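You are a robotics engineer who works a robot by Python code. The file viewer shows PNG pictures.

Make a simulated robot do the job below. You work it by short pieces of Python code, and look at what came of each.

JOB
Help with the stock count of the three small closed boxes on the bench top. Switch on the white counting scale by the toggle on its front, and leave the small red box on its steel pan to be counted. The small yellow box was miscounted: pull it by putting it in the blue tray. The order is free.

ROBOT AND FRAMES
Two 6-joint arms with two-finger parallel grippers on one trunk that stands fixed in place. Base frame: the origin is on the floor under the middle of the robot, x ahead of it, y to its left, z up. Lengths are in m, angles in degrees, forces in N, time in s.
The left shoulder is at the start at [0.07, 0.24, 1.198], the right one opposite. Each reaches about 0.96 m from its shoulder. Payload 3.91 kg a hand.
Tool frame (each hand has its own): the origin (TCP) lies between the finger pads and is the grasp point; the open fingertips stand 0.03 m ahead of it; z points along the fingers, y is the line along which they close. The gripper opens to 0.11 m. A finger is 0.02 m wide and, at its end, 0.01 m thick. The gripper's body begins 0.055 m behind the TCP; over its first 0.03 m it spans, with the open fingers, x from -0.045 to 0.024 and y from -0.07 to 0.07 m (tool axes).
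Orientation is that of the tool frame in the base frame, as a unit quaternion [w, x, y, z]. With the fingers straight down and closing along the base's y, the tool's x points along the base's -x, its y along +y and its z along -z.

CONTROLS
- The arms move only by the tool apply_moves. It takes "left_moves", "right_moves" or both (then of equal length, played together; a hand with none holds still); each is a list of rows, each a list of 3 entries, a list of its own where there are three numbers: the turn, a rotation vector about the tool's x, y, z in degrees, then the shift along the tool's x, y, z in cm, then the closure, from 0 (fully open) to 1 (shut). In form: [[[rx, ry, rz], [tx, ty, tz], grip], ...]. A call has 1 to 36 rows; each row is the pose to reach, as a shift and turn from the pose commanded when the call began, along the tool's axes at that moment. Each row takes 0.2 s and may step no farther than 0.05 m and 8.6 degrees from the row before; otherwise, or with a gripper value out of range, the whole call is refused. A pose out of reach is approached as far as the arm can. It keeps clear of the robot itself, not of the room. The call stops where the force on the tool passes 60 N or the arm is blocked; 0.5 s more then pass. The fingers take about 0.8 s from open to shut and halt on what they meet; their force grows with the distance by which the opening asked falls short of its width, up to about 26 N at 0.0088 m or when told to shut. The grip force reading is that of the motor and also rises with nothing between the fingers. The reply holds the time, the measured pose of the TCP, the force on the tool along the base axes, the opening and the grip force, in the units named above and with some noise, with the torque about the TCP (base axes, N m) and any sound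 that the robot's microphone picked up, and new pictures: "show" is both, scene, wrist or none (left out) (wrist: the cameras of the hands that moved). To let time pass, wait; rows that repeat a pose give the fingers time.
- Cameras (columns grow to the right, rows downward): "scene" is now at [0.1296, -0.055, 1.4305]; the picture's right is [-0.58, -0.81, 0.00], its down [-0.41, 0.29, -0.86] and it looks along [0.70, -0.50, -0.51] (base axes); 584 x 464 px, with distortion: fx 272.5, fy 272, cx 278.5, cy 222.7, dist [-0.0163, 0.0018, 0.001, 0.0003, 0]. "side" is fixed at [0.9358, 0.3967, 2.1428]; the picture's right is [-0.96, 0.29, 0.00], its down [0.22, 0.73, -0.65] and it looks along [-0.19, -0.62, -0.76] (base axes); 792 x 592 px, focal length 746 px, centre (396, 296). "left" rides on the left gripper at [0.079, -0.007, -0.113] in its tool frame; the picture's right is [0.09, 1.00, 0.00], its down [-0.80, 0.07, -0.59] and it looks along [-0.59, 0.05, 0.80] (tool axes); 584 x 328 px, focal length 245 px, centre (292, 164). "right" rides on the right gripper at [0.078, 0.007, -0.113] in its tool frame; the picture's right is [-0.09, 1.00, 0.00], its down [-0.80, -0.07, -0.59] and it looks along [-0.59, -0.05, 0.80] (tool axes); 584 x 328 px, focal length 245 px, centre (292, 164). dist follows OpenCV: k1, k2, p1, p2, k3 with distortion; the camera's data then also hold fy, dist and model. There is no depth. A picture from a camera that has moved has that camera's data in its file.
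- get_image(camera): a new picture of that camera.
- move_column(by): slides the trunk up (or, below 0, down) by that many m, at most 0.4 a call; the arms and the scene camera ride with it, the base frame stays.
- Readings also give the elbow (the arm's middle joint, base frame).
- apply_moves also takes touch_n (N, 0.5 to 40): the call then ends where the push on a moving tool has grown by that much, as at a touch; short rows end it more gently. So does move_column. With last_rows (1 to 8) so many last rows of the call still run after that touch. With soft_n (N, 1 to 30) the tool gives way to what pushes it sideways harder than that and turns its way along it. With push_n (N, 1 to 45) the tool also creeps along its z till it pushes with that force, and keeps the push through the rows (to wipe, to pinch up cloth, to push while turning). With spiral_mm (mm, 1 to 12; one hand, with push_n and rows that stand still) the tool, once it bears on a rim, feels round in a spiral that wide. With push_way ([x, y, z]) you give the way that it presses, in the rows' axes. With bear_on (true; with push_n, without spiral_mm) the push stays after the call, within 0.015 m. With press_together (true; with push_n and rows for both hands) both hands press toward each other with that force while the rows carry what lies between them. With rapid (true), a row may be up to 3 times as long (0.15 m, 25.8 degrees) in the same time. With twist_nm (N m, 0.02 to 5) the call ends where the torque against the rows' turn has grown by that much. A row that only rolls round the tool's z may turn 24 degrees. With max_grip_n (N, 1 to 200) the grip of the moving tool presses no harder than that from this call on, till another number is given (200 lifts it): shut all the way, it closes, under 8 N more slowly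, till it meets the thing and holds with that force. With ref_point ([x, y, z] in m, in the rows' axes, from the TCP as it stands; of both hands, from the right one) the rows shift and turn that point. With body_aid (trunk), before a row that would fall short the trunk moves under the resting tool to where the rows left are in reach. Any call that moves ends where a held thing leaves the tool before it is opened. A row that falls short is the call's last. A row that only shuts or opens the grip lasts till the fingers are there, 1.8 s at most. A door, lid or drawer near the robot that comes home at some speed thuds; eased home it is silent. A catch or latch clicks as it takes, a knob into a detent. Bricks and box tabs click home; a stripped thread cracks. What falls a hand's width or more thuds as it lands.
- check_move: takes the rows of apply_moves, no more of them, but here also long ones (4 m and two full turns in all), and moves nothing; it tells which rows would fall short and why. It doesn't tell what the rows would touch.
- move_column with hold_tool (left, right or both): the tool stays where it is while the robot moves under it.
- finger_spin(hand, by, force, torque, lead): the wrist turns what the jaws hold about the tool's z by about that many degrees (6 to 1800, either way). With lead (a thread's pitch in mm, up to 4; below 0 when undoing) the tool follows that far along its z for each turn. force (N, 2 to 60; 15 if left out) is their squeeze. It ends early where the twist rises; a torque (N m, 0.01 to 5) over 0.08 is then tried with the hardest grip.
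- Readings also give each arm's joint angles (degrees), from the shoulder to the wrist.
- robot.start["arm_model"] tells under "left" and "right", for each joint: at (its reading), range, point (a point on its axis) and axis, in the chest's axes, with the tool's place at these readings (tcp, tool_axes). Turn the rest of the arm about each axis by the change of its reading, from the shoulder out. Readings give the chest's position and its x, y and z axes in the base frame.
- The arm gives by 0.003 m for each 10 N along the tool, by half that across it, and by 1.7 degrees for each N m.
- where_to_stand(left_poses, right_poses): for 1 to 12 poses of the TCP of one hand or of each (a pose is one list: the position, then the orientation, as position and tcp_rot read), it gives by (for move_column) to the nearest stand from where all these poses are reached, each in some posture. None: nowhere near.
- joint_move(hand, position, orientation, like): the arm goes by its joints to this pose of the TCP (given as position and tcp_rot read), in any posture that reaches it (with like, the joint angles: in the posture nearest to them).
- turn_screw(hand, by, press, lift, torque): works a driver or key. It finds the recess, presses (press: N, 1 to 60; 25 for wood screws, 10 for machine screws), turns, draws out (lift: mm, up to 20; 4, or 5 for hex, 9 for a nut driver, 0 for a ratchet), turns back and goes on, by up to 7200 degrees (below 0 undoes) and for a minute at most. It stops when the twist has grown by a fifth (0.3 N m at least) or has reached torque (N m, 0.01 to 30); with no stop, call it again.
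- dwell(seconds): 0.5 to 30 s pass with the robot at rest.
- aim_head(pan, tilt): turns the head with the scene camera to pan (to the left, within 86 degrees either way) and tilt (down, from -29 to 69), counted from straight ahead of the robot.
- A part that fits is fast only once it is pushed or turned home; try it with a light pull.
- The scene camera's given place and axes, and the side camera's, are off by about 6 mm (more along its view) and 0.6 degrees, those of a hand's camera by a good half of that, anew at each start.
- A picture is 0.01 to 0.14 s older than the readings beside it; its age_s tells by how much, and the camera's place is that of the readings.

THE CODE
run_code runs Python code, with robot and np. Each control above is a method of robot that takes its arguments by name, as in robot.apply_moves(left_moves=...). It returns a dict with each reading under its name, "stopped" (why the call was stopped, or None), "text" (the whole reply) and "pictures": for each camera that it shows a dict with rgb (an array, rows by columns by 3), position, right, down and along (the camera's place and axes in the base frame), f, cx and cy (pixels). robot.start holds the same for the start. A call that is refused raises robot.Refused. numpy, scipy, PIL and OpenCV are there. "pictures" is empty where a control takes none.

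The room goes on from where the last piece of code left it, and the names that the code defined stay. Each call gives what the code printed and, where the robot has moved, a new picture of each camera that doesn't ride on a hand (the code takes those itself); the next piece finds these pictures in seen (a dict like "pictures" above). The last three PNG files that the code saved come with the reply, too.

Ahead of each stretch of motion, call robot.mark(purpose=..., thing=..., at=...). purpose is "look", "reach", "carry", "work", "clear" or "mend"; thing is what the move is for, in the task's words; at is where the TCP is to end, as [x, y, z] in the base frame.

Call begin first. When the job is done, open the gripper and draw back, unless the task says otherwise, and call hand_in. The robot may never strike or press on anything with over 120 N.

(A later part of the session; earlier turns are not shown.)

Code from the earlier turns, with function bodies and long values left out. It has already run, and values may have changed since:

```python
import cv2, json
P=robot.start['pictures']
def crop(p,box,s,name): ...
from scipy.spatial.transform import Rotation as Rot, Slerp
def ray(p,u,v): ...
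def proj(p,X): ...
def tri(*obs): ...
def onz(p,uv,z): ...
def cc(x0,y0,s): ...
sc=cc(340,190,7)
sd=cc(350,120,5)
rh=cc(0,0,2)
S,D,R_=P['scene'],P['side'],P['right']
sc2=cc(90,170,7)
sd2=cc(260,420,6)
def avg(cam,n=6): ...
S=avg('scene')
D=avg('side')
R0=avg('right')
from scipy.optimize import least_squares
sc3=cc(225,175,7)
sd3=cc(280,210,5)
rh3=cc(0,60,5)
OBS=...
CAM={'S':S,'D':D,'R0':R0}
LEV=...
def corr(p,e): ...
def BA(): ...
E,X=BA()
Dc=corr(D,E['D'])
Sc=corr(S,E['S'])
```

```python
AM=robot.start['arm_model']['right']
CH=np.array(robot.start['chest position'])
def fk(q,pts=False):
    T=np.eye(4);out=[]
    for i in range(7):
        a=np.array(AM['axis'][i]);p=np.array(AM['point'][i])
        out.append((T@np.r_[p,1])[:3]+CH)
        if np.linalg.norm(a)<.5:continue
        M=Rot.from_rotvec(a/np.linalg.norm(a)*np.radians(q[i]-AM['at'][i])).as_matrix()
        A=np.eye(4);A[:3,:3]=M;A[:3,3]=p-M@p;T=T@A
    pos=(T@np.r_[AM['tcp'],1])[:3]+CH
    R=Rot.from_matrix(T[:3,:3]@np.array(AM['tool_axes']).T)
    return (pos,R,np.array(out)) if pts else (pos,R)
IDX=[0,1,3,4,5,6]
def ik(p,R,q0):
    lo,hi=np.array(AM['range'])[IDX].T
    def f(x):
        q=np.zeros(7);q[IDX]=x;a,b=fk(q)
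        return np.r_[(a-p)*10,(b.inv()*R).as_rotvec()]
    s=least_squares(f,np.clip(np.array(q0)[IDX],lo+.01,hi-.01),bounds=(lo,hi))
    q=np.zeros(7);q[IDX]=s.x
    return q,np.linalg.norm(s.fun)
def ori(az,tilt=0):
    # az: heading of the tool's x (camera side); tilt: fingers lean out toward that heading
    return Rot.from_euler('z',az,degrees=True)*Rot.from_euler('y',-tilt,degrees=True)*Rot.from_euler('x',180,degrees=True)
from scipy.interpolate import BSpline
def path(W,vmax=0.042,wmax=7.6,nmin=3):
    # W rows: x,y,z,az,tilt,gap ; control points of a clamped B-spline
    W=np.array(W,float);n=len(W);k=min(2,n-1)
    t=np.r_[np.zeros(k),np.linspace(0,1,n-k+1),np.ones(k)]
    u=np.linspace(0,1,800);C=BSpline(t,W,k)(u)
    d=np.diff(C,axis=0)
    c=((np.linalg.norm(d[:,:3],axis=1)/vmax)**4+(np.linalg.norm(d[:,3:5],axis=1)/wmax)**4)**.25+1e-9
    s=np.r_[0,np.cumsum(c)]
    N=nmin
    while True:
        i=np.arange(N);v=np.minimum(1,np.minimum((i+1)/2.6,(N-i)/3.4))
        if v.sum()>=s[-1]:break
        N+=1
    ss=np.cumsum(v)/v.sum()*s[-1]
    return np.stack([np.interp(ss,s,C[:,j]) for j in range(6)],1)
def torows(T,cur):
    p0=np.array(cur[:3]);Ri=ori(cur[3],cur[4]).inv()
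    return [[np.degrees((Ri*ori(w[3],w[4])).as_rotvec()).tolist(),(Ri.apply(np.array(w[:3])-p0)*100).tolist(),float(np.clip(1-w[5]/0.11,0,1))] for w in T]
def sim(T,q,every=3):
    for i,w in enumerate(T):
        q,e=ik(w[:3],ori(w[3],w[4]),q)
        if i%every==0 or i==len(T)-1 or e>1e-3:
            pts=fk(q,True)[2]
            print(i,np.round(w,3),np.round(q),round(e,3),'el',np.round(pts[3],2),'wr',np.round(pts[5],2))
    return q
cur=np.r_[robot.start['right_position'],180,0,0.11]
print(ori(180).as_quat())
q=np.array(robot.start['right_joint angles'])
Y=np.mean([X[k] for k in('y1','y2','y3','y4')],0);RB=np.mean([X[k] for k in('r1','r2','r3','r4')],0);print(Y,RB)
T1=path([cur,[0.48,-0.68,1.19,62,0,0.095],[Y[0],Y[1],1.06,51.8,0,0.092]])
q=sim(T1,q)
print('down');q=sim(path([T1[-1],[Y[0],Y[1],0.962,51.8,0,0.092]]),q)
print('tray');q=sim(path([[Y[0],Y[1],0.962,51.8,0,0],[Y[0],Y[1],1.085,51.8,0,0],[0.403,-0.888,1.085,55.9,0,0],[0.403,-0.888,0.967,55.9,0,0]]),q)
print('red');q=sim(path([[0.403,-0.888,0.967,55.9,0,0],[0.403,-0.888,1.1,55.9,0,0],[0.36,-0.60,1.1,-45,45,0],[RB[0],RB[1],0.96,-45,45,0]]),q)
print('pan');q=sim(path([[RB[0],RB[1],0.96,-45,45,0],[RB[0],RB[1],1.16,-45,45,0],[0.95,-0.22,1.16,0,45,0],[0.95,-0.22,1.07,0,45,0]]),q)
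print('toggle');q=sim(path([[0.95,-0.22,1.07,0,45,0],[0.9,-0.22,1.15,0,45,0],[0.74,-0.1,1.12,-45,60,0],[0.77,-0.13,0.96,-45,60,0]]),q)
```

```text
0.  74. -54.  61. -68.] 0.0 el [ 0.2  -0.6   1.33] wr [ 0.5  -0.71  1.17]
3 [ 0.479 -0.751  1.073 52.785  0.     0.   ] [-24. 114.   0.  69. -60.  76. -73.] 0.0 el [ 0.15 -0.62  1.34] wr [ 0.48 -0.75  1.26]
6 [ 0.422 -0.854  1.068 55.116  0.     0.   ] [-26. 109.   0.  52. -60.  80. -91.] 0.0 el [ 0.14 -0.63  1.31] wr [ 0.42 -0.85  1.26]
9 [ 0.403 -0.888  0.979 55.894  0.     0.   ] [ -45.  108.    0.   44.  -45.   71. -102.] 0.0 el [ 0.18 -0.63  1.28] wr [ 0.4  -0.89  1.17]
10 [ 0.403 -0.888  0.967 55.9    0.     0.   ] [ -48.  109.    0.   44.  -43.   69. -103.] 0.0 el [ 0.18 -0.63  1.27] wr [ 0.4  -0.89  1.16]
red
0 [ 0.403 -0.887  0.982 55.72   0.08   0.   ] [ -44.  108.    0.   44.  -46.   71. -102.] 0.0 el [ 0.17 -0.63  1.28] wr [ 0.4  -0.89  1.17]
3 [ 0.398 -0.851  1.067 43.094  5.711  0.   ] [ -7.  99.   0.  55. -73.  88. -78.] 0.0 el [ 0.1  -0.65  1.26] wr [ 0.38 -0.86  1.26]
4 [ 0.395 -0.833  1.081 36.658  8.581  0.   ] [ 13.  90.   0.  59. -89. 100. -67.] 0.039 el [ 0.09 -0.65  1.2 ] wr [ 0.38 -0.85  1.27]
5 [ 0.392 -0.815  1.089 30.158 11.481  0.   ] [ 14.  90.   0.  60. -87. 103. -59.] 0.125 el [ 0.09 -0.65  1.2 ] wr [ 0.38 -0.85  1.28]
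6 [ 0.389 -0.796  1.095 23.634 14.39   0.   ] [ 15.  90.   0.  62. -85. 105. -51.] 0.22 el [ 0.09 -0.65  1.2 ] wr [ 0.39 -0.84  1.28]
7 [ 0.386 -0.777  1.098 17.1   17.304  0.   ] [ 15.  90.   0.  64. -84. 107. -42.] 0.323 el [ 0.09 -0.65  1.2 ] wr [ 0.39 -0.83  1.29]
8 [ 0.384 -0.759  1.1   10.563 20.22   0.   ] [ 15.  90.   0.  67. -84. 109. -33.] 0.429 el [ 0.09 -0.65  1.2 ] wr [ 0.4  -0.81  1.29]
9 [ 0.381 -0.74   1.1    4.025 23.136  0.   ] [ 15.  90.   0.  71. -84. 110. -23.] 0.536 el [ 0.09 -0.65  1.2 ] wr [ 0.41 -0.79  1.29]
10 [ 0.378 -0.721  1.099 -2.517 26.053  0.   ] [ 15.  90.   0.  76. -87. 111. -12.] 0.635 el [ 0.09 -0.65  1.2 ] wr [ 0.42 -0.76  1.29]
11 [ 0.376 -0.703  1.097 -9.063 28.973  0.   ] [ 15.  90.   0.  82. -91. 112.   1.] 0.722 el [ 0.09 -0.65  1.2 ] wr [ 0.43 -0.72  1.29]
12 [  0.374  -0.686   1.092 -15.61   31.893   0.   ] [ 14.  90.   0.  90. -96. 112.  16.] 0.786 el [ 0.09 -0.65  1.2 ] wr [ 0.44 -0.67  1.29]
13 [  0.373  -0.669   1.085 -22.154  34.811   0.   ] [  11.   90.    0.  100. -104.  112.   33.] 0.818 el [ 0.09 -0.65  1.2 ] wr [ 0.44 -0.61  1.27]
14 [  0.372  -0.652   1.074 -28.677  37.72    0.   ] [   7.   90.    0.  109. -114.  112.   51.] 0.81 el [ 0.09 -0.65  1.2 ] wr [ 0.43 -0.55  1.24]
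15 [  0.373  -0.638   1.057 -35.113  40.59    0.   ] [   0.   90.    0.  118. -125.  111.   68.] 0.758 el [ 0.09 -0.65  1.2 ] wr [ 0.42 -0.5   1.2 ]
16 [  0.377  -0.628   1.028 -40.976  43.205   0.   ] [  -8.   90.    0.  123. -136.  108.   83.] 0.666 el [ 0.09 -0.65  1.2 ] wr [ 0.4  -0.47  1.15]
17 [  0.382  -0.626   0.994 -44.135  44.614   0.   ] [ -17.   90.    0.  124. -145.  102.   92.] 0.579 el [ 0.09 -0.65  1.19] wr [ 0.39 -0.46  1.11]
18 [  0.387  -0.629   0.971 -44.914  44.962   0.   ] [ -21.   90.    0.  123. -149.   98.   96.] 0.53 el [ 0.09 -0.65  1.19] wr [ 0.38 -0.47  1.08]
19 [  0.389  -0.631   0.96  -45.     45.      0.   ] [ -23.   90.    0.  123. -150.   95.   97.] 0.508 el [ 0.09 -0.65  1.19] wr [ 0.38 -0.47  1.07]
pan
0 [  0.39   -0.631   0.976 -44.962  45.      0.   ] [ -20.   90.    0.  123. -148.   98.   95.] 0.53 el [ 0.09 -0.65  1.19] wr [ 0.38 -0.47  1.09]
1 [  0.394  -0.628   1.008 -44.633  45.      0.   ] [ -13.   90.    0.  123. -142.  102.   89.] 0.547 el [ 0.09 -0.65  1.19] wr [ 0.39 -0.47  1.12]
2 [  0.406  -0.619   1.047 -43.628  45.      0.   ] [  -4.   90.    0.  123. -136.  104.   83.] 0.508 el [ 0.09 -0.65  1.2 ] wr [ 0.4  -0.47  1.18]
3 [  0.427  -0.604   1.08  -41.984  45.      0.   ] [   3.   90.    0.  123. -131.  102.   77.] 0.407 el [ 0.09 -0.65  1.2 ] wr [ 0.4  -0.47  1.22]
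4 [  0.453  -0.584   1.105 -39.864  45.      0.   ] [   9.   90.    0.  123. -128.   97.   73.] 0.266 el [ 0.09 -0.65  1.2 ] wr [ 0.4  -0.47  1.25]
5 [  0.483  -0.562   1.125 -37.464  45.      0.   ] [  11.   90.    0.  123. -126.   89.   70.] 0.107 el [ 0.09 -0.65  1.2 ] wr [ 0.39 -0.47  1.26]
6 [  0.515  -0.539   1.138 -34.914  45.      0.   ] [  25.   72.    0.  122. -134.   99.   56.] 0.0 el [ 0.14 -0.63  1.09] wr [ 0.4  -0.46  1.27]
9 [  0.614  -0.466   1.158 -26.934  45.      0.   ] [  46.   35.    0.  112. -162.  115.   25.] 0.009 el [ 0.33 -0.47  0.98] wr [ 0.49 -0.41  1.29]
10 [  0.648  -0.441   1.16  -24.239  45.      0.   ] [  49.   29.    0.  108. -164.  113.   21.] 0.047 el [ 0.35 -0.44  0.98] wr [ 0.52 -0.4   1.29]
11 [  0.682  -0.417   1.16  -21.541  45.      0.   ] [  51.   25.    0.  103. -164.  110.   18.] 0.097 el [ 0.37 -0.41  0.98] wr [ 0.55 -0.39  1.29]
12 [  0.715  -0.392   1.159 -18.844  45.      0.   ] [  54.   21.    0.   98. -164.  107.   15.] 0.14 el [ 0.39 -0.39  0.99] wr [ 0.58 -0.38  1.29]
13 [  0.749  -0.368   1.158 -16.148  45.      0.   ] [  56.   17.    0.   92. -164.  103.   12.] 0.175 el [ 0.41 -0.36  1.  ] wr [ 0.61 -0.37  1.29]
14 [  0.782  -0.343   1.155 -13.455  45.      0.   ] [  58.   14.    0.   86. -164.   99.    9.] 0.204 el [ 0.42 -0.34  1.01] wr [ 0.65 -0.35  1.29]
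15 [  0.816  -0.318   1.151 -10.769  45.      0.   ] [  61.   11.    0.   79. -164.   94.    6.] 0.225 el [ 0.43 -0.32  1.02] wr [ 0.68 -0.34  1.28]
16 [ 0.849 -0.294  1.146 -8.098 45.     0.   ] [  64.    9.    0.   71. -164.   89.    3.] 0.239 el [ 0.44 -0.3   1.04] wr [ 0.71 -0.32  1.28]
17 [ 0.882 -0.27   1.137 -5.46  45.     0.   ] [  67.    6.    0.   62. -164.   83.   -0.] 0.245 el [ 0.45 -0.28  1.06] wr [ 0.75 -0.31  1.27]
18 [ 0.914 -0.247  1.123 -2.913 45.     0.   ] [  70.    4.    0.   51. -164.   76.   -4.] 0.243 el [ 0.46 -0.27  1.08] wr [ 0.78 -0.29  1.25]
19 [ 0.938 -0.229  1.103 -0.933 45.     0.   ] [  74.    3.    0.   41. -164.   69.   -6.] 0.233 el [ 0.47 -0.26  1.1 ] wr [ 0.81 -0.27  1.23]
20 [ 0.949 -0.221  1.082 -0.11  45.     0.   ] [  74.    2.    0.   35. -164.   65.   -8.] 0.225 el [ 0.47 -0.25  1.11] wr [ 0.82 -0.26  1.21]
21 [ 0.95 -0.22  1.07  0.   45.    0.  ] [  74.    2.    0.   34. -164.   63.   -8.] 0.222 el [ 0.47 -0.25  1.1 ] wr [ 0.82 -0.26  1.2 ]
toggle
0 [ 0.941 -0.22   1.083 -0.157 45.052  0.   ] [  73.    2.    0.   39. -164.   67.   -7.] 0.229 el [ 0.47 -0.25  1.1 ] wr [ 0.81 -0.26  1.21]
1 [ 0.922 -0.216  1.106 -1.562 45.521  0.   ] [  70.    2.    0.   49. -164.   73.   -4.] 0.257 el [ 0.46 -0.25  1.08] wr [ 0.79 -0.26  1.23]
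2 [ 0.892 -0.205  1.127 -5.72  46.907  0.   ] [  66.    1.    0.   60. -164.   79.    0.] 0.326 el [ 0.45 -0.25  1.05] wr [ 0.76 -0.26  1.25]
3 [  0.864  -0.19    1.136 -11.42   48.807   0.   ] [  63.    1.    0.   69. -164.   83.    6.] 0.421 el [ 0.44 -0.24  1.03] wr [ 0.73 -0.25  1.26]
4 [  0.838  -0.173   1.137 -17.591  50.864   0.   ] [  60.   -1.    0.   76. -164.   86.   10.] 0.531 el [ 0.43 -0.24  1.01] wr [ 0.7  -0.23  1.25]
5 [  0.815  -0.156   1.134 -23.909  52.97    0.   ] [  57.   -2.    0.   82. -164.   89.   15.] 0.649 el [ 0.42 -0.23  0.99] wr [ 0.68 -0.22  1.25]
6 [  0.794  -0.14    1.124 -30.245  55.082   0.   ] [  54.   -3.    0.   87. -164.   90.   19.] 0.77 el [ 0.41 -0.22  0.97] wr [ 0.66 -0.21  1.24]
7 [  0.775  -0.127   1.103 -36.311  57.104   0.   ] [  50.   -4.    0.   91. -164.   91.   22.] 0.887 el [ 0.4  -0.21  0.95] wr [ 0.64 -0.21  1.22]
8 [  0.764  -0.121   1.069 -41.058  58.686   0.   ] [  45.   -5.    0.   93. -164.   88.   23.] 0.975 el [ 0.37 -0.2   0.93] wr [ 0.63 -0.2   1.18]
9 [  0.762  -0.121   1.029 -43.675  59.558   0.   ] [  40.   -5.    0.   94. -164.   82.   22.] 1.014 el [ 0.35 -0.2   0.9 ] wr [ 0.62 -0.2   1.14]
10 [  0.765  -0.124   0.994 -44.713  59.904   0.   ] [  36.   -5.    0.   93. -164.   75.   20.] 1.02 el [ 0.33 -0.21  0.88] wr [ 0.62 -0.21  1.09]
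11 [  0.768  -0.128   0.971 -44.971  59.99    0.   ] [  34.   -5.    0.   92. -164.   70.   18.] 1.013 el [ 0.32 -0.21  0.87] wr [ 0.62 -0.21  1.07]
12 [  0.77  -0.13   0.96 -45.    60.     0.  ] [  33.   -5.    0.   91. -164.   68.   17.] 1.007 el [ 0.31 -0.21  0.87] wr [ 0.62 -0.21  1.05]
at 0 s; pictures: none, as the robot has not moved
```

```python
CH0=np.array(robot.start['chest position'])
def sim(T,q,every=4):
    for i,w in enumerate(T):
        q,e=ik(w[:3],ori(w[3],w[4]),q)
        if i%every==0 or i==len(T)-1 or e>1e-3:
            print(i,np.round(w[:3],2),np.round(w[3:5]),np.round(q).astype(int),round(e,3))
    return q
def allik(w,n=40):
    rng=np.random.default_rng(0);lo,hi=np.array(AM['range']).T;out=[]
    for _ in range(n):
        q,e=ik(np.array(w[:3]),ori(w[3],w[4]),rng.uniform(lo,hi))
        if e<1e-3 and not any(np.abs(q-o).max()<1 for o in out):out.append(q)
    return out
def ad(a,d): return [(a+d)*.70711,(a-d)*.70711]
CH=CH0.copy()
q=sim(T1,np.array(robot.start['right_joint angles']),3)
print(robot.check_move(right_moves=torows(T1,cur))['text'])
CH=CH0+[0,0,0.24]
for nm,w in [('red',[.384,-.626,.955,-45,55]),('pan',[.94,-.225,1.065,-20,55]),('tog',[.78,-.14,.955,-45,60])]:
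    print(nm,[np.round(s).astype(int).tolist() for s in allik(w)])
```

```text
0 [ 0.28 -0.42  1.24] [177.   0.] [  38  104    0  131  -54  110 -135] 0.0
2 [ 0.3  -0.45  1.23] [164.   0.] [  37  100    0  126  -60  115 -124] 0.023
3 [ 0.32 -0.47  1.23] [157.   0.] [  34  100    0  124  -62  115 -120] 0.039
4 [ 0.33 -0.49  1.22] [149.   0.] [  32   99    0  121  -65  115 -116] 0.048
5 [ 0.34 -0.5   1.22] [142.   0.] [  30   99    0  118  -68  115 -112] 0.05
6 [ 0.35 -0.52  1.21] [135.   0.] [  29   98    0  115  -70  115 -108] 0.045
7 [ 0.37 -0.54  1.21] [127.   0.] [  28   97    0  112  -73  115 -104] 0.033
8 [ 0.38 -0.55  1.2 ] [120.   0.] [ 27  95   0 109 -76 115 -99] 0.016
9 [ 0.39 -0.57  1.2 ] [113.   0.] [ 25  96   0 106 -77 113 -95] 0.0
12 [ 0.43 -0.62  1.17] [91.  0.] [  8 107   0  96 -73  96 -85] 0.0
15 [ 0.47 -0.67  1.13] [69.  0.] [ -9 113   0  84 -66  83 -74] 0.0
18 [ 0.5  -0.71  1.07] [53.  0.] [-25 117   0  75 -57  72 -67] 0.0
19 [ 0.5  -0.71  1.06] [52.  0.] [-27 118   0  74 -56  71 -67] 0.0
right hand would fall short: row 3, 4, 5, 6, 7, 8, 9, 10 (row 3: joint 5 at its end (1 is at the shoulder); short by 0.02 m and 7.0 degrees; another posture of the arm reaches the last pose; with body_aid the robot looks for a place from which the rows are in reach)
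red [[-33, 53, 0, 104, -16, -50, -86]]
pan []
tog [[38, -18, 0, 38, 104, 58, 85], [38, -18, 0, 38, -76, -58, -95]]
at 0 s; pictures: scene, side
```

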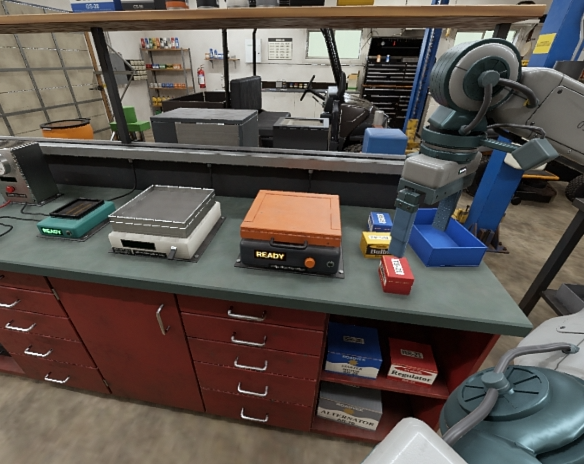

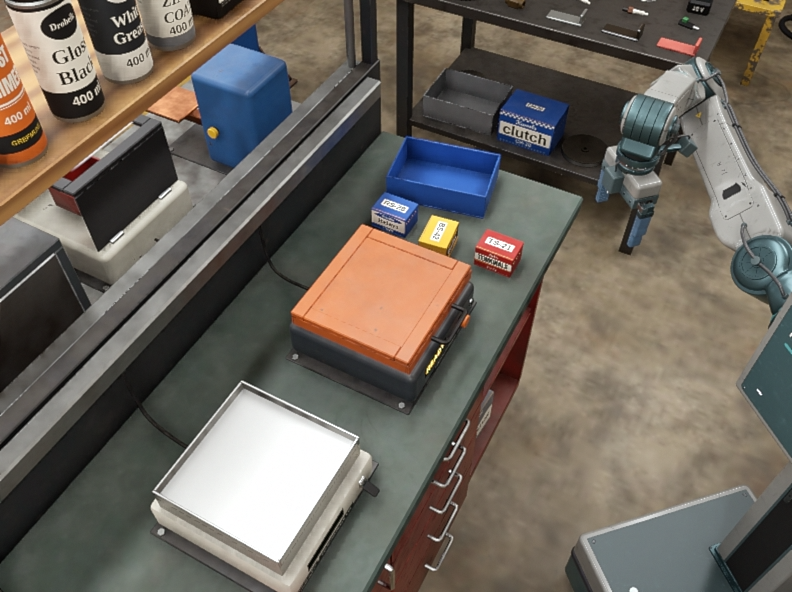

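```python
CH=CH0.copy()
T1=path([cur,[0.46,-0.54,1.16,100,0,0.10],[Y[0],Y[1],1.11,51.8,0,0.092],[Y[0],Y[1],1.06,51.8,0,0.092]])
q=sim(T1,np.array(robot.start['right_joint angles']),3)
print(robot.check_move(right_moves=torows(T1,cur))['text'])
qt,_=ik(np.array([0.403,-0.888,0.965]),ori(55.9),q)
for h in (0.2,):
    CH=CH0+[0,0,h];print('h',h)
    pre=[*ad(-.171,.655),1.02,-45,55,.092];g=[*ad(-.171,.713),.955,-45,55,.092]
    qp,e=ik(np.array(pre[:3]),ori(-45,55),[-33,53,0,104,-16,-50,-86]);print(np.round(qt),np.round(qp),e)
    for s in np.linspace(0,1,7):
        p,R,pts=fk(qt+(qp-qt)*s,True);print(np.round(p,2),np.round(R.apply([0,0,1]),2),np.round(R.apply([1,0,0]),2),np.round(pts[3],2))
    q=sim(path([pre,g]),qp)
    q=sim(path([g,[*ad(-.171,.70),1.02,-45,55,0],[*ad(-.05,.65),1.10,-45,55,0],[*ad(.25,.70),1.15,-35,55,0],[.94,-.222,1.15,-20,55,0]]),q,3)
    q=sim(path([[.94,-.222,1.15,-20,55,0],[.94,-.222,1.065,-20,55,0]]),q,3)
```

```text
0 [ 0.28 -0.42  1.23] [177.   0.] [  37  105    0  131  -54  109 -135] 0.0
3 [ 0.33 -0.45  1.21] [157.   0.] [  30  103    0  125  -62  108 -121] 0.0
6 [ 0.38 -0.49  1.19] [134.   0.] [  18  107    0  117  -67   99 -108] 0.0
9 [ 0.42 -0.53  1.17] [112.   0.] [  6 113   0 108 -67  89 -96] 0.0
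12 [ 0.46 -0.58  1.15] [90.  0.] [ -5 117   0  97 -64  82 -83] 0.0
15 [ 0.49 -0.65  1.13] [68.  0.] [-14 118   0  84 -61  78 -73] 0.0
18 [ 0.5  -0.71  1.07] [52.  0.] [-26 118   0  74 -57  72 -67] 0.0
19 [ 0.5  -0.71  1.06] [52.  0.] [-27 118   0  74 -56  71 -67] 0.0
every row is in reach
h 0.2
[ -48.  109.    0.   44.  -43.   69. -103.] [-59.  90.   0. 125. -12. -76. -48.] 0.08539946803221456
[ 0.4  -0.89  1.17] [ 0. -0. -1.] [ 0.56  0.83 -0.  ] [ 0.18 -0.63  1.47]
[ 0.44 -0.85  1.08] [ 0.24 -0.03 -0.97] [0.64 0.75 0.14] [ 0.17 -0.63  1.45]
[ 0.47 -0.79  1.03] [ 0.47 -0.07 -0.88] [0.72 0.61 0.33] [ 0.15 -0.64  1.44]
[ 0.47 -0.73  0.99] [ 0.63 -0.15 -0.76] [0.75 0.38 0.54] [ 0.14 -0.64  1.42]
[ 0.45 -0.67  0.99] [ 0.7  -0.28 -0.65] [0.7  0.1  0.71] [ 0.12 -0.65  1.41]
[ 0.41 -0.62  0.99] [ 0.68 -0.46 -0.57] [ 0.57 -0.17  0.81] [ 0.1  -0.65  1.39]
[ 0.34 -0.58  1.02] [ 0.56 -0.64 -0.53] [ 0.38 -0.37  0.85] [ 0.08 -0.65  1.38]
0 [ 0.35 -0.59  1.01] [-45.  55.] [-59  90   0 123 -13 -73 -47] 0.057
2 [ 0.37 -0.61  0.97] [-45.  55.] [-66 100   0 115 -12 -61 -34] 0.069
3 [ 0.38 -0.62  0.96] [-45.  55.] [-66 101   0 112 -12 -56 -33] 0.131
4 [ 0.38 -0.63  0.96] [-45.  55.] [-66 101   0 111 -12 -53 -33] 0.164
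0 [ 0.38 -0.62  0.97] [-45.  55.] [-66 101   0 113 -11 -58 -33] 0.089
2 [ 0.39 -0.59  1.03] [-45.  55.] [-51  90   0 123  -6 -70 -55] 0.032
3 [ 0.4  -0.56  1.06] [-45.  55.] [-48  92   0 128  -1 -73 -56] 0.0
6 [ 0.47 -0.47  1.11] [-43.  55.] [-59 141   0 130  18 -74 -16] 0.0
7 [ 0.5  -0.44  1.11] [-42.  55.] [-57 147   0 129  19 -68 -14] 0.067
8 [ 0.54 -0.42  1.12] [-40.  55.] [-55 147   0 127  13 -60 -14] 0.211
9 [ 0.57 -0.39  1.13] [-39.  55.] [-53 147   0 124   5 -53 -11] 0.357
10 [ 0.61 -0.37  1.13] [-37.  55.] [-53 147   0 120  -6 -46  -5] 0.507
11 [ 0.64 -0.35  1.14] [-36.  55.] [-53 147   0 115 -19 -41   4] 0.669
12 [ 0.68 -0.33  1.14] [-34.  55.] [-54 147   0 110 -35 -38  16] 0.85
13 [ 0.72 -0.31  1.14] [-32.  55.] [-56 147   0 104 -51 -38  29] 1.059
14 [ 0.75 -0.29  1.15] [-30.  55.] [-58 147   0  99 -62 -41  39] 1.3
15 [ 0.79 -0.28  1.15] [-28.  55.] [-59 147   0  95 -70 -43  45] 1.573
16 [ 0.83 -0.26  1.15] [-26.  55.] [-60 147   0  91 -75 -45  49] 1.872
17 [ 0.87 -0.25  1.15] [-24.  55.] [-61 147   0  88 -79 -47  52] 2.191
18 [ 0.91 -0.23  1.15] [-22.  55.] [-61 147   0  85 -81 -48  53] 2.485
19 [ 0.93 -0.23  1.15] [-21.  55.] [-62 147   0  83 -82 -49  54] 2.686
20 [ 0.94 -0.22  1.15] [-20.  55.] [-62 147   0  83 -82 -50  54] 2.788
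0 [ 0.94 -0.22  1.13] [-20.  55.] [-63 147   0  82 -82 -50  54] 2.818
1 [ 0.94 -0.22  1.1 ] [-20.  55.] [-66 147   0  81 -82 -50  54] 2.886
2 [ 0.94 -0.22  1.08] [-20.  55.] [-66 147   0  82 -82 -49  54] 2.945
3 [ 0.94 -0.22  1.06] [-20.  55.] [-66 147   0  83 -82 -48  54] 2.979
at 0 s; pictures: scene, side
```

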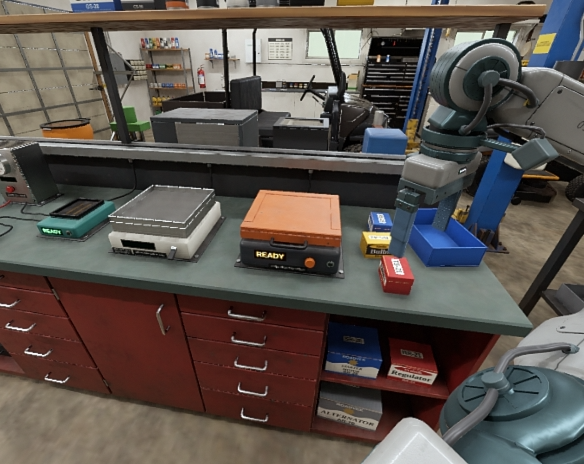

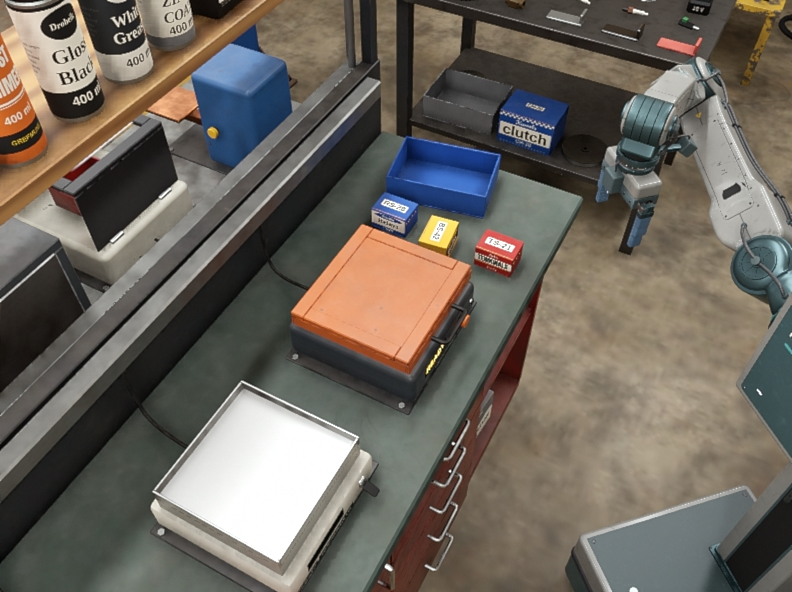

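```python
CH=CH0.copy();q0=np.array(robot.start['right_joint angles'])
for az in (51.8,-128.2):
    for s in allik([Y[0],Y[1],1.07,az,0],25):
        st,e=ik(np.array([0.403,-0.888,0.965]),ori(az+4),s)
        print(az,np.round(s).astype(int),'tray',np.round(st).astype(int),round(e,3))
        if s[1]<90 and s[5]<0:
            for u in np.linspace(0,1,7):
                p,R,pts=fk(q0+(s-q0)*u,True);print('   ',np.round(p,2),np.round(R.apply([0,0,1]),2),np.round(pts[3],2))
```

```text
51.8 [-27 118   0  74 -56  72 -67] tray [ -48  109    0   44  -43   69 -103] 0.0
51.8 [-27 118   0  74 124 -72 113] tray [-48 109   0  44 137 -69  77] 0.0
-128.2 [-27 118   0  74 -56  72 113] tray [-48 109   0  44 -43  69  77] 0.0
-128.2 [-27 118   0  74 124 -72 -67] tray [ -48  109    0   44  137  -69 -103] 0.0
at 0 s; pictures: none, as the robot has not moved
```

```python
def boxpts(lo,hi,n=4):
    return np.array(np.meshgrid(*[np.linspace(a,b,n) for a,b in zip(lo,hi)])).reshape(3,-1).T
def handpts(gap):
    g=gap/2
    return np.vstack([boxpts([-.01,g,-.055],[.01,g+.015,.03]),boxpts([-.01,-g-.015,-.055],[.01,-g,.03]),boxpts([-.045,-.07,-.085],[.024,.07,-.055],5),boxpts([-.05,-.055,-.24],[.05,.055,-.085],5),boxpts([.06,-.03,-.15],[.11,.04,-.10])])
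def obox(c,az,h,z1): return (np.array([c[0],c[1],(z1+.8)/2]),Rot.from_euler('z',az,degrees=True).inv(),np.array([h[0],h[1],(z1-.8)/2]))
OB={'bench':obox(ad(.5,.925),45,(.97,.3),.92),'orange':obox((.6865-.008,-.52+.008),45,(.143,.148),1.051),'blue':obox((.573,-.815),-45,(.044,.032),.974),
    'red':obox(RB,-45,(.044,.032),.974),'tray':obox((.4238,-.9023),-34.1,(.12,.08),.988),'scale':obox((.9826,-.2226),45,(.137,.137),1.0)}
def clear(p,R,gap,extra=None,skip=()):
    H=handpts(gap)
    if extra is not None:H=np.vstack([H,extra])
    H=R.apply(H)+p;o={}
    for k,(c,Ri,h) in OB.items():
        if k in skip:continue
        d=np.abs(Ri.apply(H-c))-h;o[k]=(np.linalg.norm(np.maximum(d,0),axis=1)+np.minimum(d.max(1),0)).min()
    k=min(o,key=o.get);return k,round(o[k],3)
CH=CH0+[0,0,.24]
for az in (51.8,-128.2):
    for s in allik([Y[0],Y[1],1.10,az,0],25):
        if s[1]<90 and s[5]<0:
            st,e=ik(np.array([0.385,-0.876,0.965]),ori(az+4),s)
            print(az,np.round(s).astype(int),'tray',np.round(st).astype(int),round(e,3))
            for u in np.linspace(0,1,6):
                p,R,pts=fk(q0+(s-q0)*u,True);print('   ',np.round(p,2),np.round(R.apply([0,0,1]),2))
print('A')
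for Pp in ([.42,-.61,1.06],[.45,-.62,1.09],[.50,-.70,1.10]):
    qp,e=ik(np.array(Pp),ori(-45,55),[-13,53,0,104,-16,-50,-86]);print(Pp,np.round(qp),round(e,3))
    for u in np.linspace(0,1,7):
        p,R=fk(qt+(qp-qt)*u);print('   ',np.round(p,2),clear(p,R,.09))
```

```text
51.8 [  21   58    0   70   53 -100  111] tray [ 30  58   0  21  49 -75  70] 0.0
    [ 0.27 -0.42  1.48] [ 0.  0. -1.]
    [ 0.39 -0.33  1.57] [ 0.28  0.82 -0.49]
    [ 0.52 -0.43  1.69] [0.64 0.68 0.36]
    [ 0.62 -0.66  1.61] [ 0.91 -0.17  0.38]
    [ 0.62 -0.79  1.34] [ 0.69 -0.55 -0.47]
    [ 0.5  -0.71  1.1 ] [ 0. -0. -1.]
-128.2 [  21   58    0   70   53 -100  -69] tray [  30   58    0   21   49  -75 -110] 0.0
    [ 0.27 -0.42  1.48] [ 0.  0. -1.]
    [ 0.39 -0.33  1.57] [ 0.28  0.82 -0.49]
    [ 0.52 -0.43  1.69] [0.64 0.68 0.36]
    [ 0.62 -0.66  1.61] [ 0.91 -0.17  0.38]
    [ 0.62 -0.79  1.34] [ 0.69 -0.55 -0.47]
    [ 0.5  -0.71  1.1 ] [ 0. -0. -1.]
A
[0.42, -0.61, 1.06] [-36.  74.   0. 116.  -3. -62. -77.] 0.0
    [ 0.4  -0.89  1.21] ('tray', np.float64(0.187))
    [ 0.44 -0.85  1.13] ('tray', np.float64(0.101))
    [ 0.47 -0.81  1.09] ('tray', np.float64(0.07))
    [ 0.49 -0.76  1.07] ('red', np.float64(0.08))
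    [ 0.49 -0.71  1.06] ('red', np.float64(0.062))
    [ 0.46 -0.66  1.06] ('orange', np.float64(0.051))
    [ 0.42 -0.61  1.06] ('orange', np.float64(0.049))
[0.45, -0.62, 1.09] [-32.  77.   0. 115.   3. -62. -80.] 0.0
    [ 0.4  -0.89  1.21] ('tray', np.float64(0.187))
    [ 0.45 -0.85  1.14] ('tray', np.float64(0.11))
    [ 0.49 -0.81  1.11] ('tray', np.float64(0.092))
    [ 0.51 -0.76  1.1 ] ('blue', np.float64(0.096))
    [ 0.51 -0.72  1.09] ('orange', np.float64(0.06))
    [ 0.49 -0.67  1.09] ('orange', np.float64(0.044))
    [ 0.45 -0.62  1.09] ('orange', np.float64(0.037))
[0.5, -0.7, 1.1] [-20.  73.   0. 100.  12. -52. -96.] 0.0
    [ 0.4  -0.89  1.21] ('tray', np.float64(0.187))
    [ 0.45 -0.86  1.16] ('tray', np.float64(0.126))
    [ 0.49 -0.84  1.14] ('tray', np.float64(0.106))
    [ 0.52 -0.81  1.14] ('blue', np.float64(0.112))
    [ 0.53 -0.79  1.13] ('orange', np.float64(0.11))
    [ 0.52 -0.75  1.12] ('orange', np.float64(0.087))
    [ 0.5 -0.7  1.1] ('orange', np.float64(0.061))
at 0 s; pictures: none, as the robot has not moved
```

```python
def sim(T,q,every=4,**k):
    for i,w in enumerate(T):
        q,e=ik(w[:3],ori(w[3],w[4]),q)
        if i%every==0 or i==len(T)-1 or e>1e-3:
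            c=clear(w[:3],ori(w[3],w[4]),max(w[5],.064),**k)
            print(i,np.round(w[:3],2),np.round(q[IDX]).astype(int),round(e,2),c[0],c[1])
    return q
CH=CH0+[0,0,.24]
Pp=[.40,-.63,1.04,-45,55,.092];qp,e=ik(np.array(Pp[:3]),ori(-45,55),[-13,53,0,104,-16,-50,-86]);print(np.round(qp),e)
print([clear(*fk(qt+(qp-qt)*u),.09)[1] for u in np.linspace(0,1,7)])
g=[*ad(-.171,.713),.955,-45,55,.092]
q=sim(path([Pp,[*g[:2],1.02,-45,55,.092],g]),qp,2)
held=ori(0,55).inv().apply(boxpts([-.036,-.032,-.035],[.052,.032,.019]))
q=sim(path([g,[*ad(-.171,.705),1.01,-45,55,0],[*ad(-.07,.64),1.07,-45,55,0],[*ad(.2,.67),1.15,-38,55,0],[.94,-.222,1.15,-20,55,0],[.94,-.222,1.12,-20,55,0]]),q,2,extra=held,skip=['red'])
```

```text
[-43.  78.   0. 113.  -7. -58. -67.] 3.651309004593586e-15
[np.float64(0.187), np.float64(0.101), np.float64(0.06), np.float64(0.066), np.float64(0.051), np.float64(0.05), np.float64(0.041)]
0 [ 0.39 -0.63  1.03] [-42  74 113  -8 -58 -70] 0.0 red 0.032
2 [ 0.38 -0.63  0.98] [-36  59 108 -13 -53 -82] 0.0 red 0.014
4 [ 0.38 -0.63  0.96] [-33  53 104 -16 -50 -86] 0.0 bench 0.01
0 [ 0.38 -0.62  0.97] [-35  57 107 -15 -52 -84] 0.0 bench 0.015
2 [ 0.39 -0.58  1.03] [-38  64 118 -11 -63 -81] 0.0 orange 0.065
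4 [ 0.41 -0.52  1.06] [ -26   50  126  -10  -74 -100] 0.0 orange 0.009
6 [ 0.46 -0.46  1.09] [ -12   32  127  -14  -81 -122] 0.0 orange 0.004
8 [ 0.52 -0.41  1.11] [   0   17  124  -20  -83 -138] 0.0 orange 0.028
10 [ 0.59 -0.36  1.13] [  10    6  117  -26  -82 -147] 0.0 orange 0.046
12 [ 0.66 -0.33  1.14] [  19   -1  106  -30  -78 -151] 0.0 orange 0.057
14 [ 0.73 -0.29  1.15] [  28   -4   94  -30  -73 -152] 0.0 orange 0.063
16 [ 0.8  -0.27  1.15] [  37   -5   78  -30  -66 -152] 0.0 orange 0.098
18 [ 0.88 -0.24  1.15] [  48   -5   57  -30  -56 -149] 0.0 scale 0.11
20 [ 0.93 -0.22  1.13] [  59   -6   33  -33  -44 -143] 0.0 scale 0.095
21 [ 0.94 -0.22  1.12] [  61   -6   28  -34  -41 -140] 0.0 scale 0.085
at 0 s; pictures: none, as the robot has not moved
```

```python
CH=CH0.copy()
def rep(r):
    for k in('stopped','clock','right_position','right_tcp_rot','right_wrist_force','right_wrist_torque','right_finger_gap','right_finger_force','right_joint angles','chest position'):print(k,r.get(k))
    for k in r:
        if k not in robot.start:print(k,r[k])
def go(T,**k):
    global cur,last
    last=robot.apply_moves(right_moves=torows(T,cur),**k)
    cur=np.array(T[-1],float);rep(last);return last
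robot.mark(purpose='reach',thing='small yellow box',at=[float(Y[0]),float(Y[1]),0.962])
r=go(T1,show='wrist')
R1=avg('right',3)
crop(R1,(0,0,584,328),2,'a.png')
R1c=corr(R1,E['R'])
for k in('y1','y2','y3','y4','r2','b3','t4','t1'):print(k,(proj(R1c,X[k])[0]+.5)*2)
```

```text
stopped None
clock 5.2
right_position [0.5009, -0.709, 1.0588]
right_tcp_rot [0.002, 0.899, 0.437, 0.001]
right_wrist_force [-0.5, -0.2, 0.0]
right_wrist_torque [-0.02, -0.01, 0.0]
right_finger_gap 0.093
right_finger_force 0.1
right_joint angles [-26.0, 116.7, 0.0, 74.6, -57.8, 71.4, -66.3]
chest position [0.0023, -0.0013, 1.197]
right joints allow a turn about the tool's z of [230.0, -100.0]
y1 [668.0621  69.7953]
y2 [663.8261 279.3152]
y3 [527.0946 288.2125]
y4 [489.8824  84.0794]
r2 [393.0428 301.7867]
b3 [747.694  312.3647]
t4 [487.4291 437.5733]
t1 [935.1098 389.4431]
at 5 s; pictures: scene, side, a.png
```

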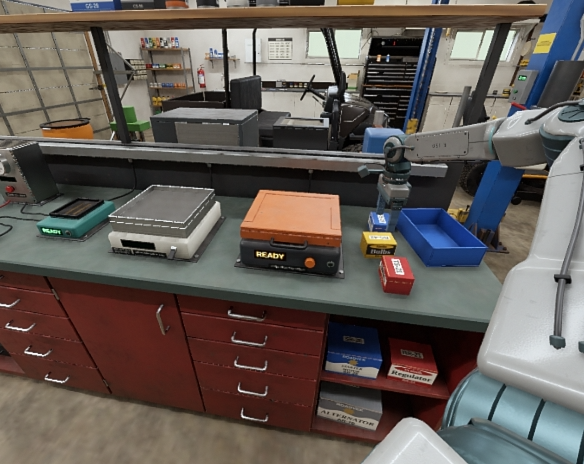

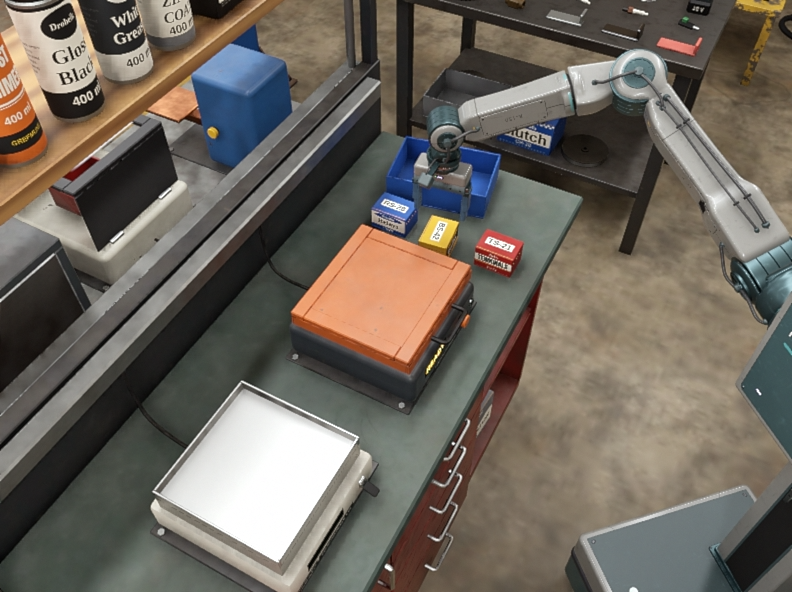

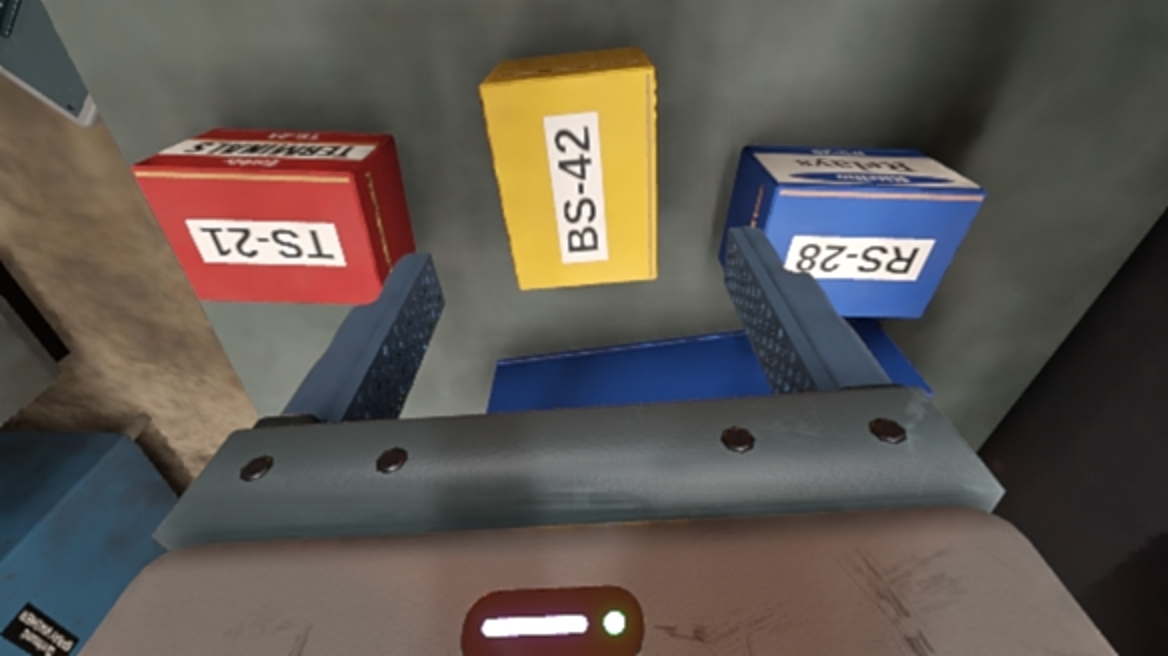

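```python
CAM['R1']=R1
for k,uv in dict(y1=(655,66),y2=(657,279),y3=(520,290),y4=(479,85),r1=(355,171),r4=(132,166),r3=(199,300),r1b=(393,134),b1=(986,189),b2=(921,318),b4=(776,184),t4b=(498,361)).items():OBS[k]['R1']=rh(*uv)
E,X=BA()
def rect(ks):
    a=np.array([X[k] for k in ks]);u=(a[0]-a[1]+a[3]-a[2])/2;v=(a[0]-a[3]+a[1]-a[2])/2
    print(a.mean(0),np.linalg.norm(u),np.degrees(np.arctan2(u[1],u[0])),np.linalg.norm(v),np.degrees(np.arctan2(v[1],v[0])));return a.mean(0)
Y=rect(['y1','y2','y3','y4']);RB=rect(['r1','r2','r3','r4'])
for k in('t1','t3','t4','t4b','o2','o3','p1','hinge','tip'):print(k,X[k])
Rm=Rot.from_quat(np.roll(last['right_tcp_rot'],-1))
print((proj(corr(R1,E['R']),Rm.apply([[.01,-.0465,.03],[-.01,-.0465,.03],[.01,.0465,.03],[-.01,.0465,.03]])+last['right_position'])+.5)*2)
crop(seen['scene'],(330,130,450,300),6,'a.png')
```

```text
rms 0.4608684886845563 max 1.796120428219202
S [ 0.0002 -0.001  -0.0104] [-0.3275  0.4628 -0.1945]
D [ 0.0009 -0.0003  0.0031] [ 0.0919  0.0212 -0.0946]
R [0.001  0.0005 0.0022] [ 0.0995  0.0297 -0.0146]
[ 0.5012 -0.7059  0.976 ] 0.0880824797740847 52.24287765109814 0.06394458320617172 -37.81735377285071
[ 0.3882 -0.629   0.9766] 0.06299629350259023 44.477537648231795 0.08771857976207943 -44.60753992656607
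t1 [ 0.5649 -0.9013  0.989 ]
t3 [ 0.2804 -0.8987  0.9892]
t4 [ 0.3683 -0.7678  0.9891]
t4b [ 0.3684 -0.767   0.9225]
o2 [ 0.6778 -0.7014  1.052 ]
o3 [ 0.5015 -0.5247  1.052 ]
p1 [ 0.8122 -0.2216  1.0426]
hinge [ 0.8201 -0.181   0.9682]
tip [ 0.7986 -0.1598  0.9484]
[[436.8512 243.5083]
 [452.1175 295.8069]
 [729.1772 220.9395]
 [723.8825 276.4474]]
at 5 s; pictures: a.png
```

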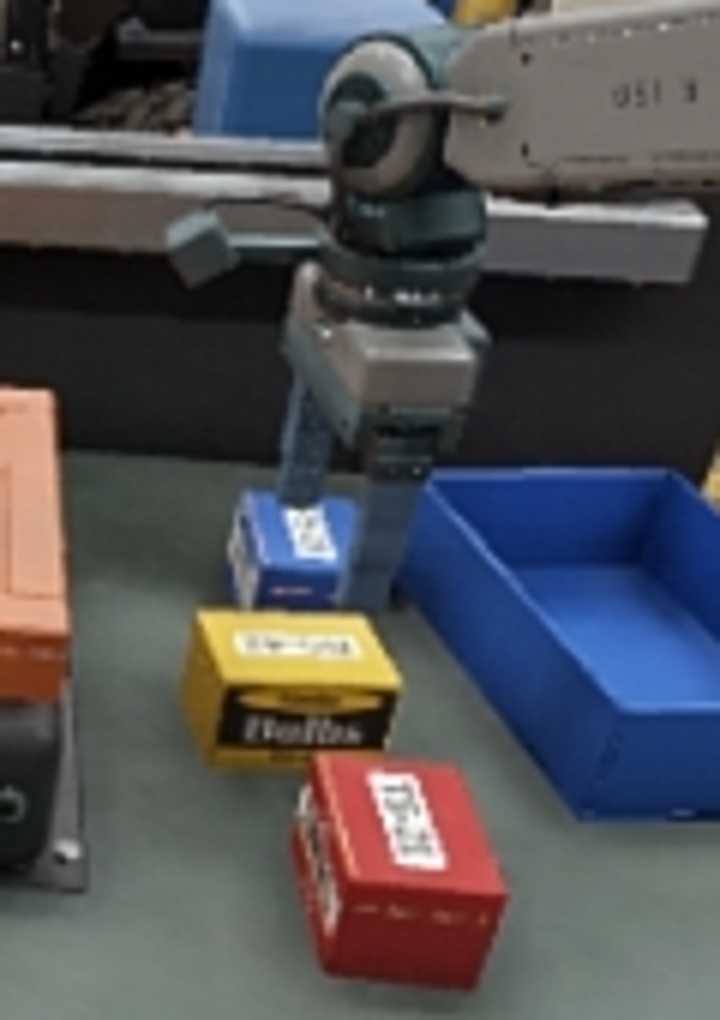

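```python
cur[:3]=last['right_position']
g=[Y[0],Y[1],0.963,52.2,0,0.093]
robot.mark(purpose='reach',thing='small yellow box',at=[float(v) for v in g[:3]])
T=path([cur,[Y[0],Y[1],1.02,52.2,0,.093],g],vmax=0.03)
T=np.vstack([T,[*g[:5],0]])
r=go(T,max_grip_n=20,show='wrist')
crop(r['pictures']['right'],(0,0,584,328),2,'a.png')
```

```text
stopped None
clock 8.5
right_position [0.5006, -0.7066, 0.9644]
right_tcp_rot [0.0, 0.897, 0.442, -0.003]
right_wrist_force [-0.1, -0.6, 2.0]
right_wrist_torque [-0.02, 0.02, -0.01]
right_finger_gap 0.0638
right_finger_force 18.1
right_joint angles [-38.1, 116.4, 0.0, 75.4, -55.0, 59.5, -67.6]
chest position [0.0023, -0.0012, 1.1971]
right joints allow a turn about the tool's z of [240.0, -100.0]
at 9 s; pictures: scene, side, a.png
```

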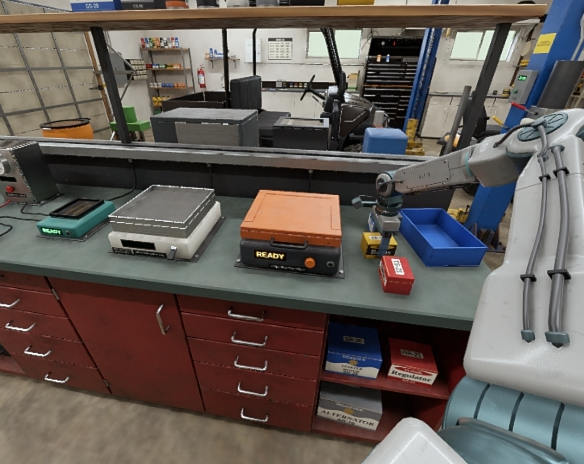

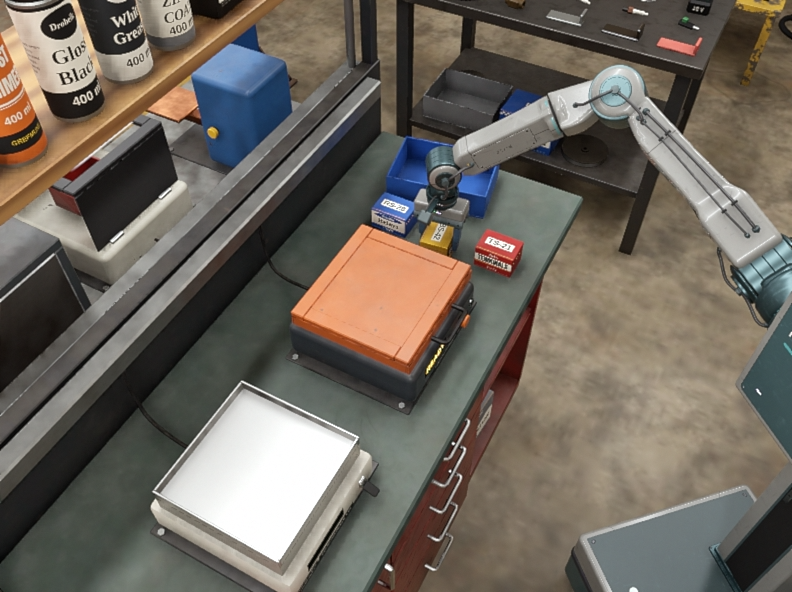

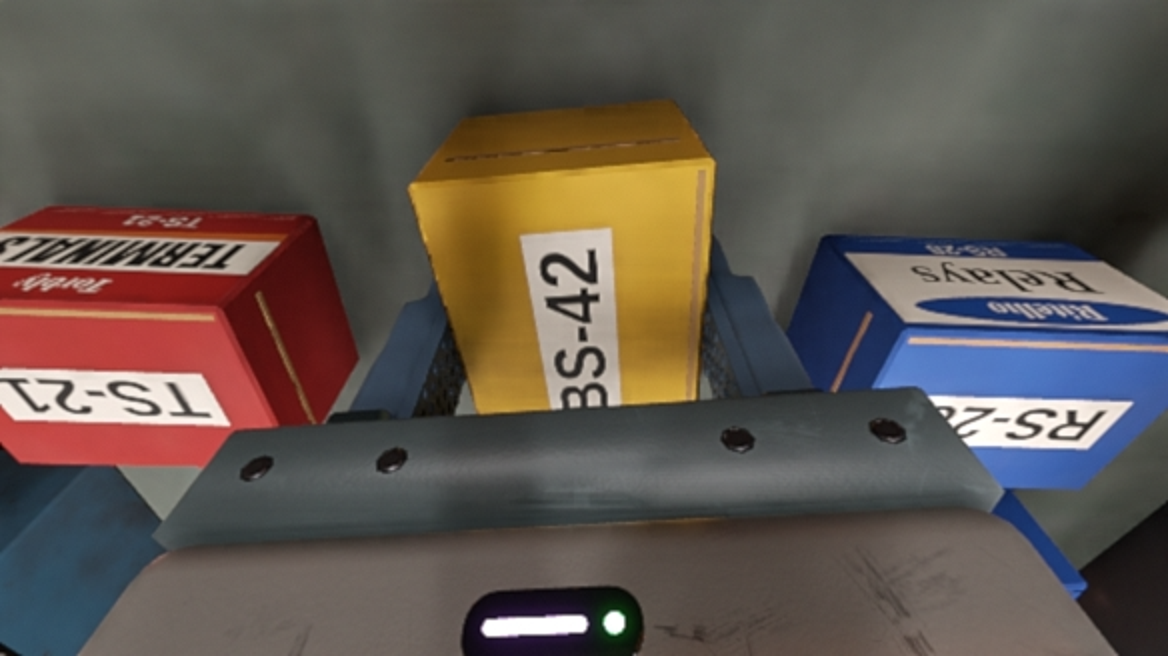

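```python
R2=r['pictures']['right']
tx,ty=0.410,-0.892
T=path([cur,[Y[0],Y[1],1.04,52.2,0,0],[Y[0]-.02,Y[1]-.04,1.09,53,0,0],[tx+.015,ty+.03,1.09,55,0,0],[tx,ty,1.045,55.9,0,0],[tx,ty,0.976,55.9,0,0]],vmax=0.034)
TC=(X['t1']+X['t3'])/2;n=np.array([np.cos(np.radians(55.9)),np.sin(np.radians(55.9))])
cl=[max(abs((w[:2]-TC[:2])@n-0.078)-0.046,w[2]-0.042-0.99) for w in T];print(np.round(cl,3))
chk=robot.check_move(right_moves=torows(T,cur))['text'];print(chk)
assert min(cl)>0.02 and 'every row' in chk
robot.mark(purpose='carry',thing='small yellow box',at=[tx,ty,0.967])
r=go(T)
if not r['stopped']:
    r=go([[tx,ty,z,55.9,0,0] for z in (0.972,0.969,0.967,0.965,0.963,0.961)],touch_n=3,show='wrist')
    crop(r['pictures']['right'],(0,0,584,328),2,'a.png')
```

```text
[0.081 0.079 0.074 0.062 0.048 0.056 0.058 0.057 0.05  0.03  0.029 0.032 0.032 0.032]
every row is in reach
stopped None
clock 12.0
right_position [0.4092, -0.8928, 0.9772]
right_tcp_rot [0.0, 0.883, 0.469, 0.001]
right_wrist_force [-0.4, 0.4, -1.1]
right_wrist_torque [-0.01, -0.03, 0.01]
right_finger_gap 0.0638
right_finger_force 18.7
right_joint angles [-49.1, 109.8, 0.0, 41.3, -40.5, 70.4, -104.5]
chest position [0.0018, -0.0024, 1.197]
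right joints allow a turn about the tool's z of [270.0, -60.0]
stopped stopped in row 4 (right hand): the force on the tool changed by as much as was asked; the commanded pose now lies on the row's line, as far along as the tool got
clock 13.3
right_position [0.4098, -0.8941, 0.97]
right_tcp_rot [0.0, 0.883, 0.469, 0.001]
right_wrist_force [-0.1, 0.8, -1.7]
right_wrist_torque [-0.04, 0.02, -0.01]
right_finger_gap 0.0638
right_finger_force 18.3
right_joint angles [-50.3, 109.9, 0.0, 41.3, -39.5, 69.7, -104.8]
chest position [0.0018, -0.0028, 1.197]
right joints allow a turn about the tool's z of [270.0, -60.0]
stopped in row 4 (right hand) the force on the tool changed by as much as was asked; the commanded pose now lies on the row's line, as far along as the tool got
at 13 s; pictures: scene, side, a.png
```

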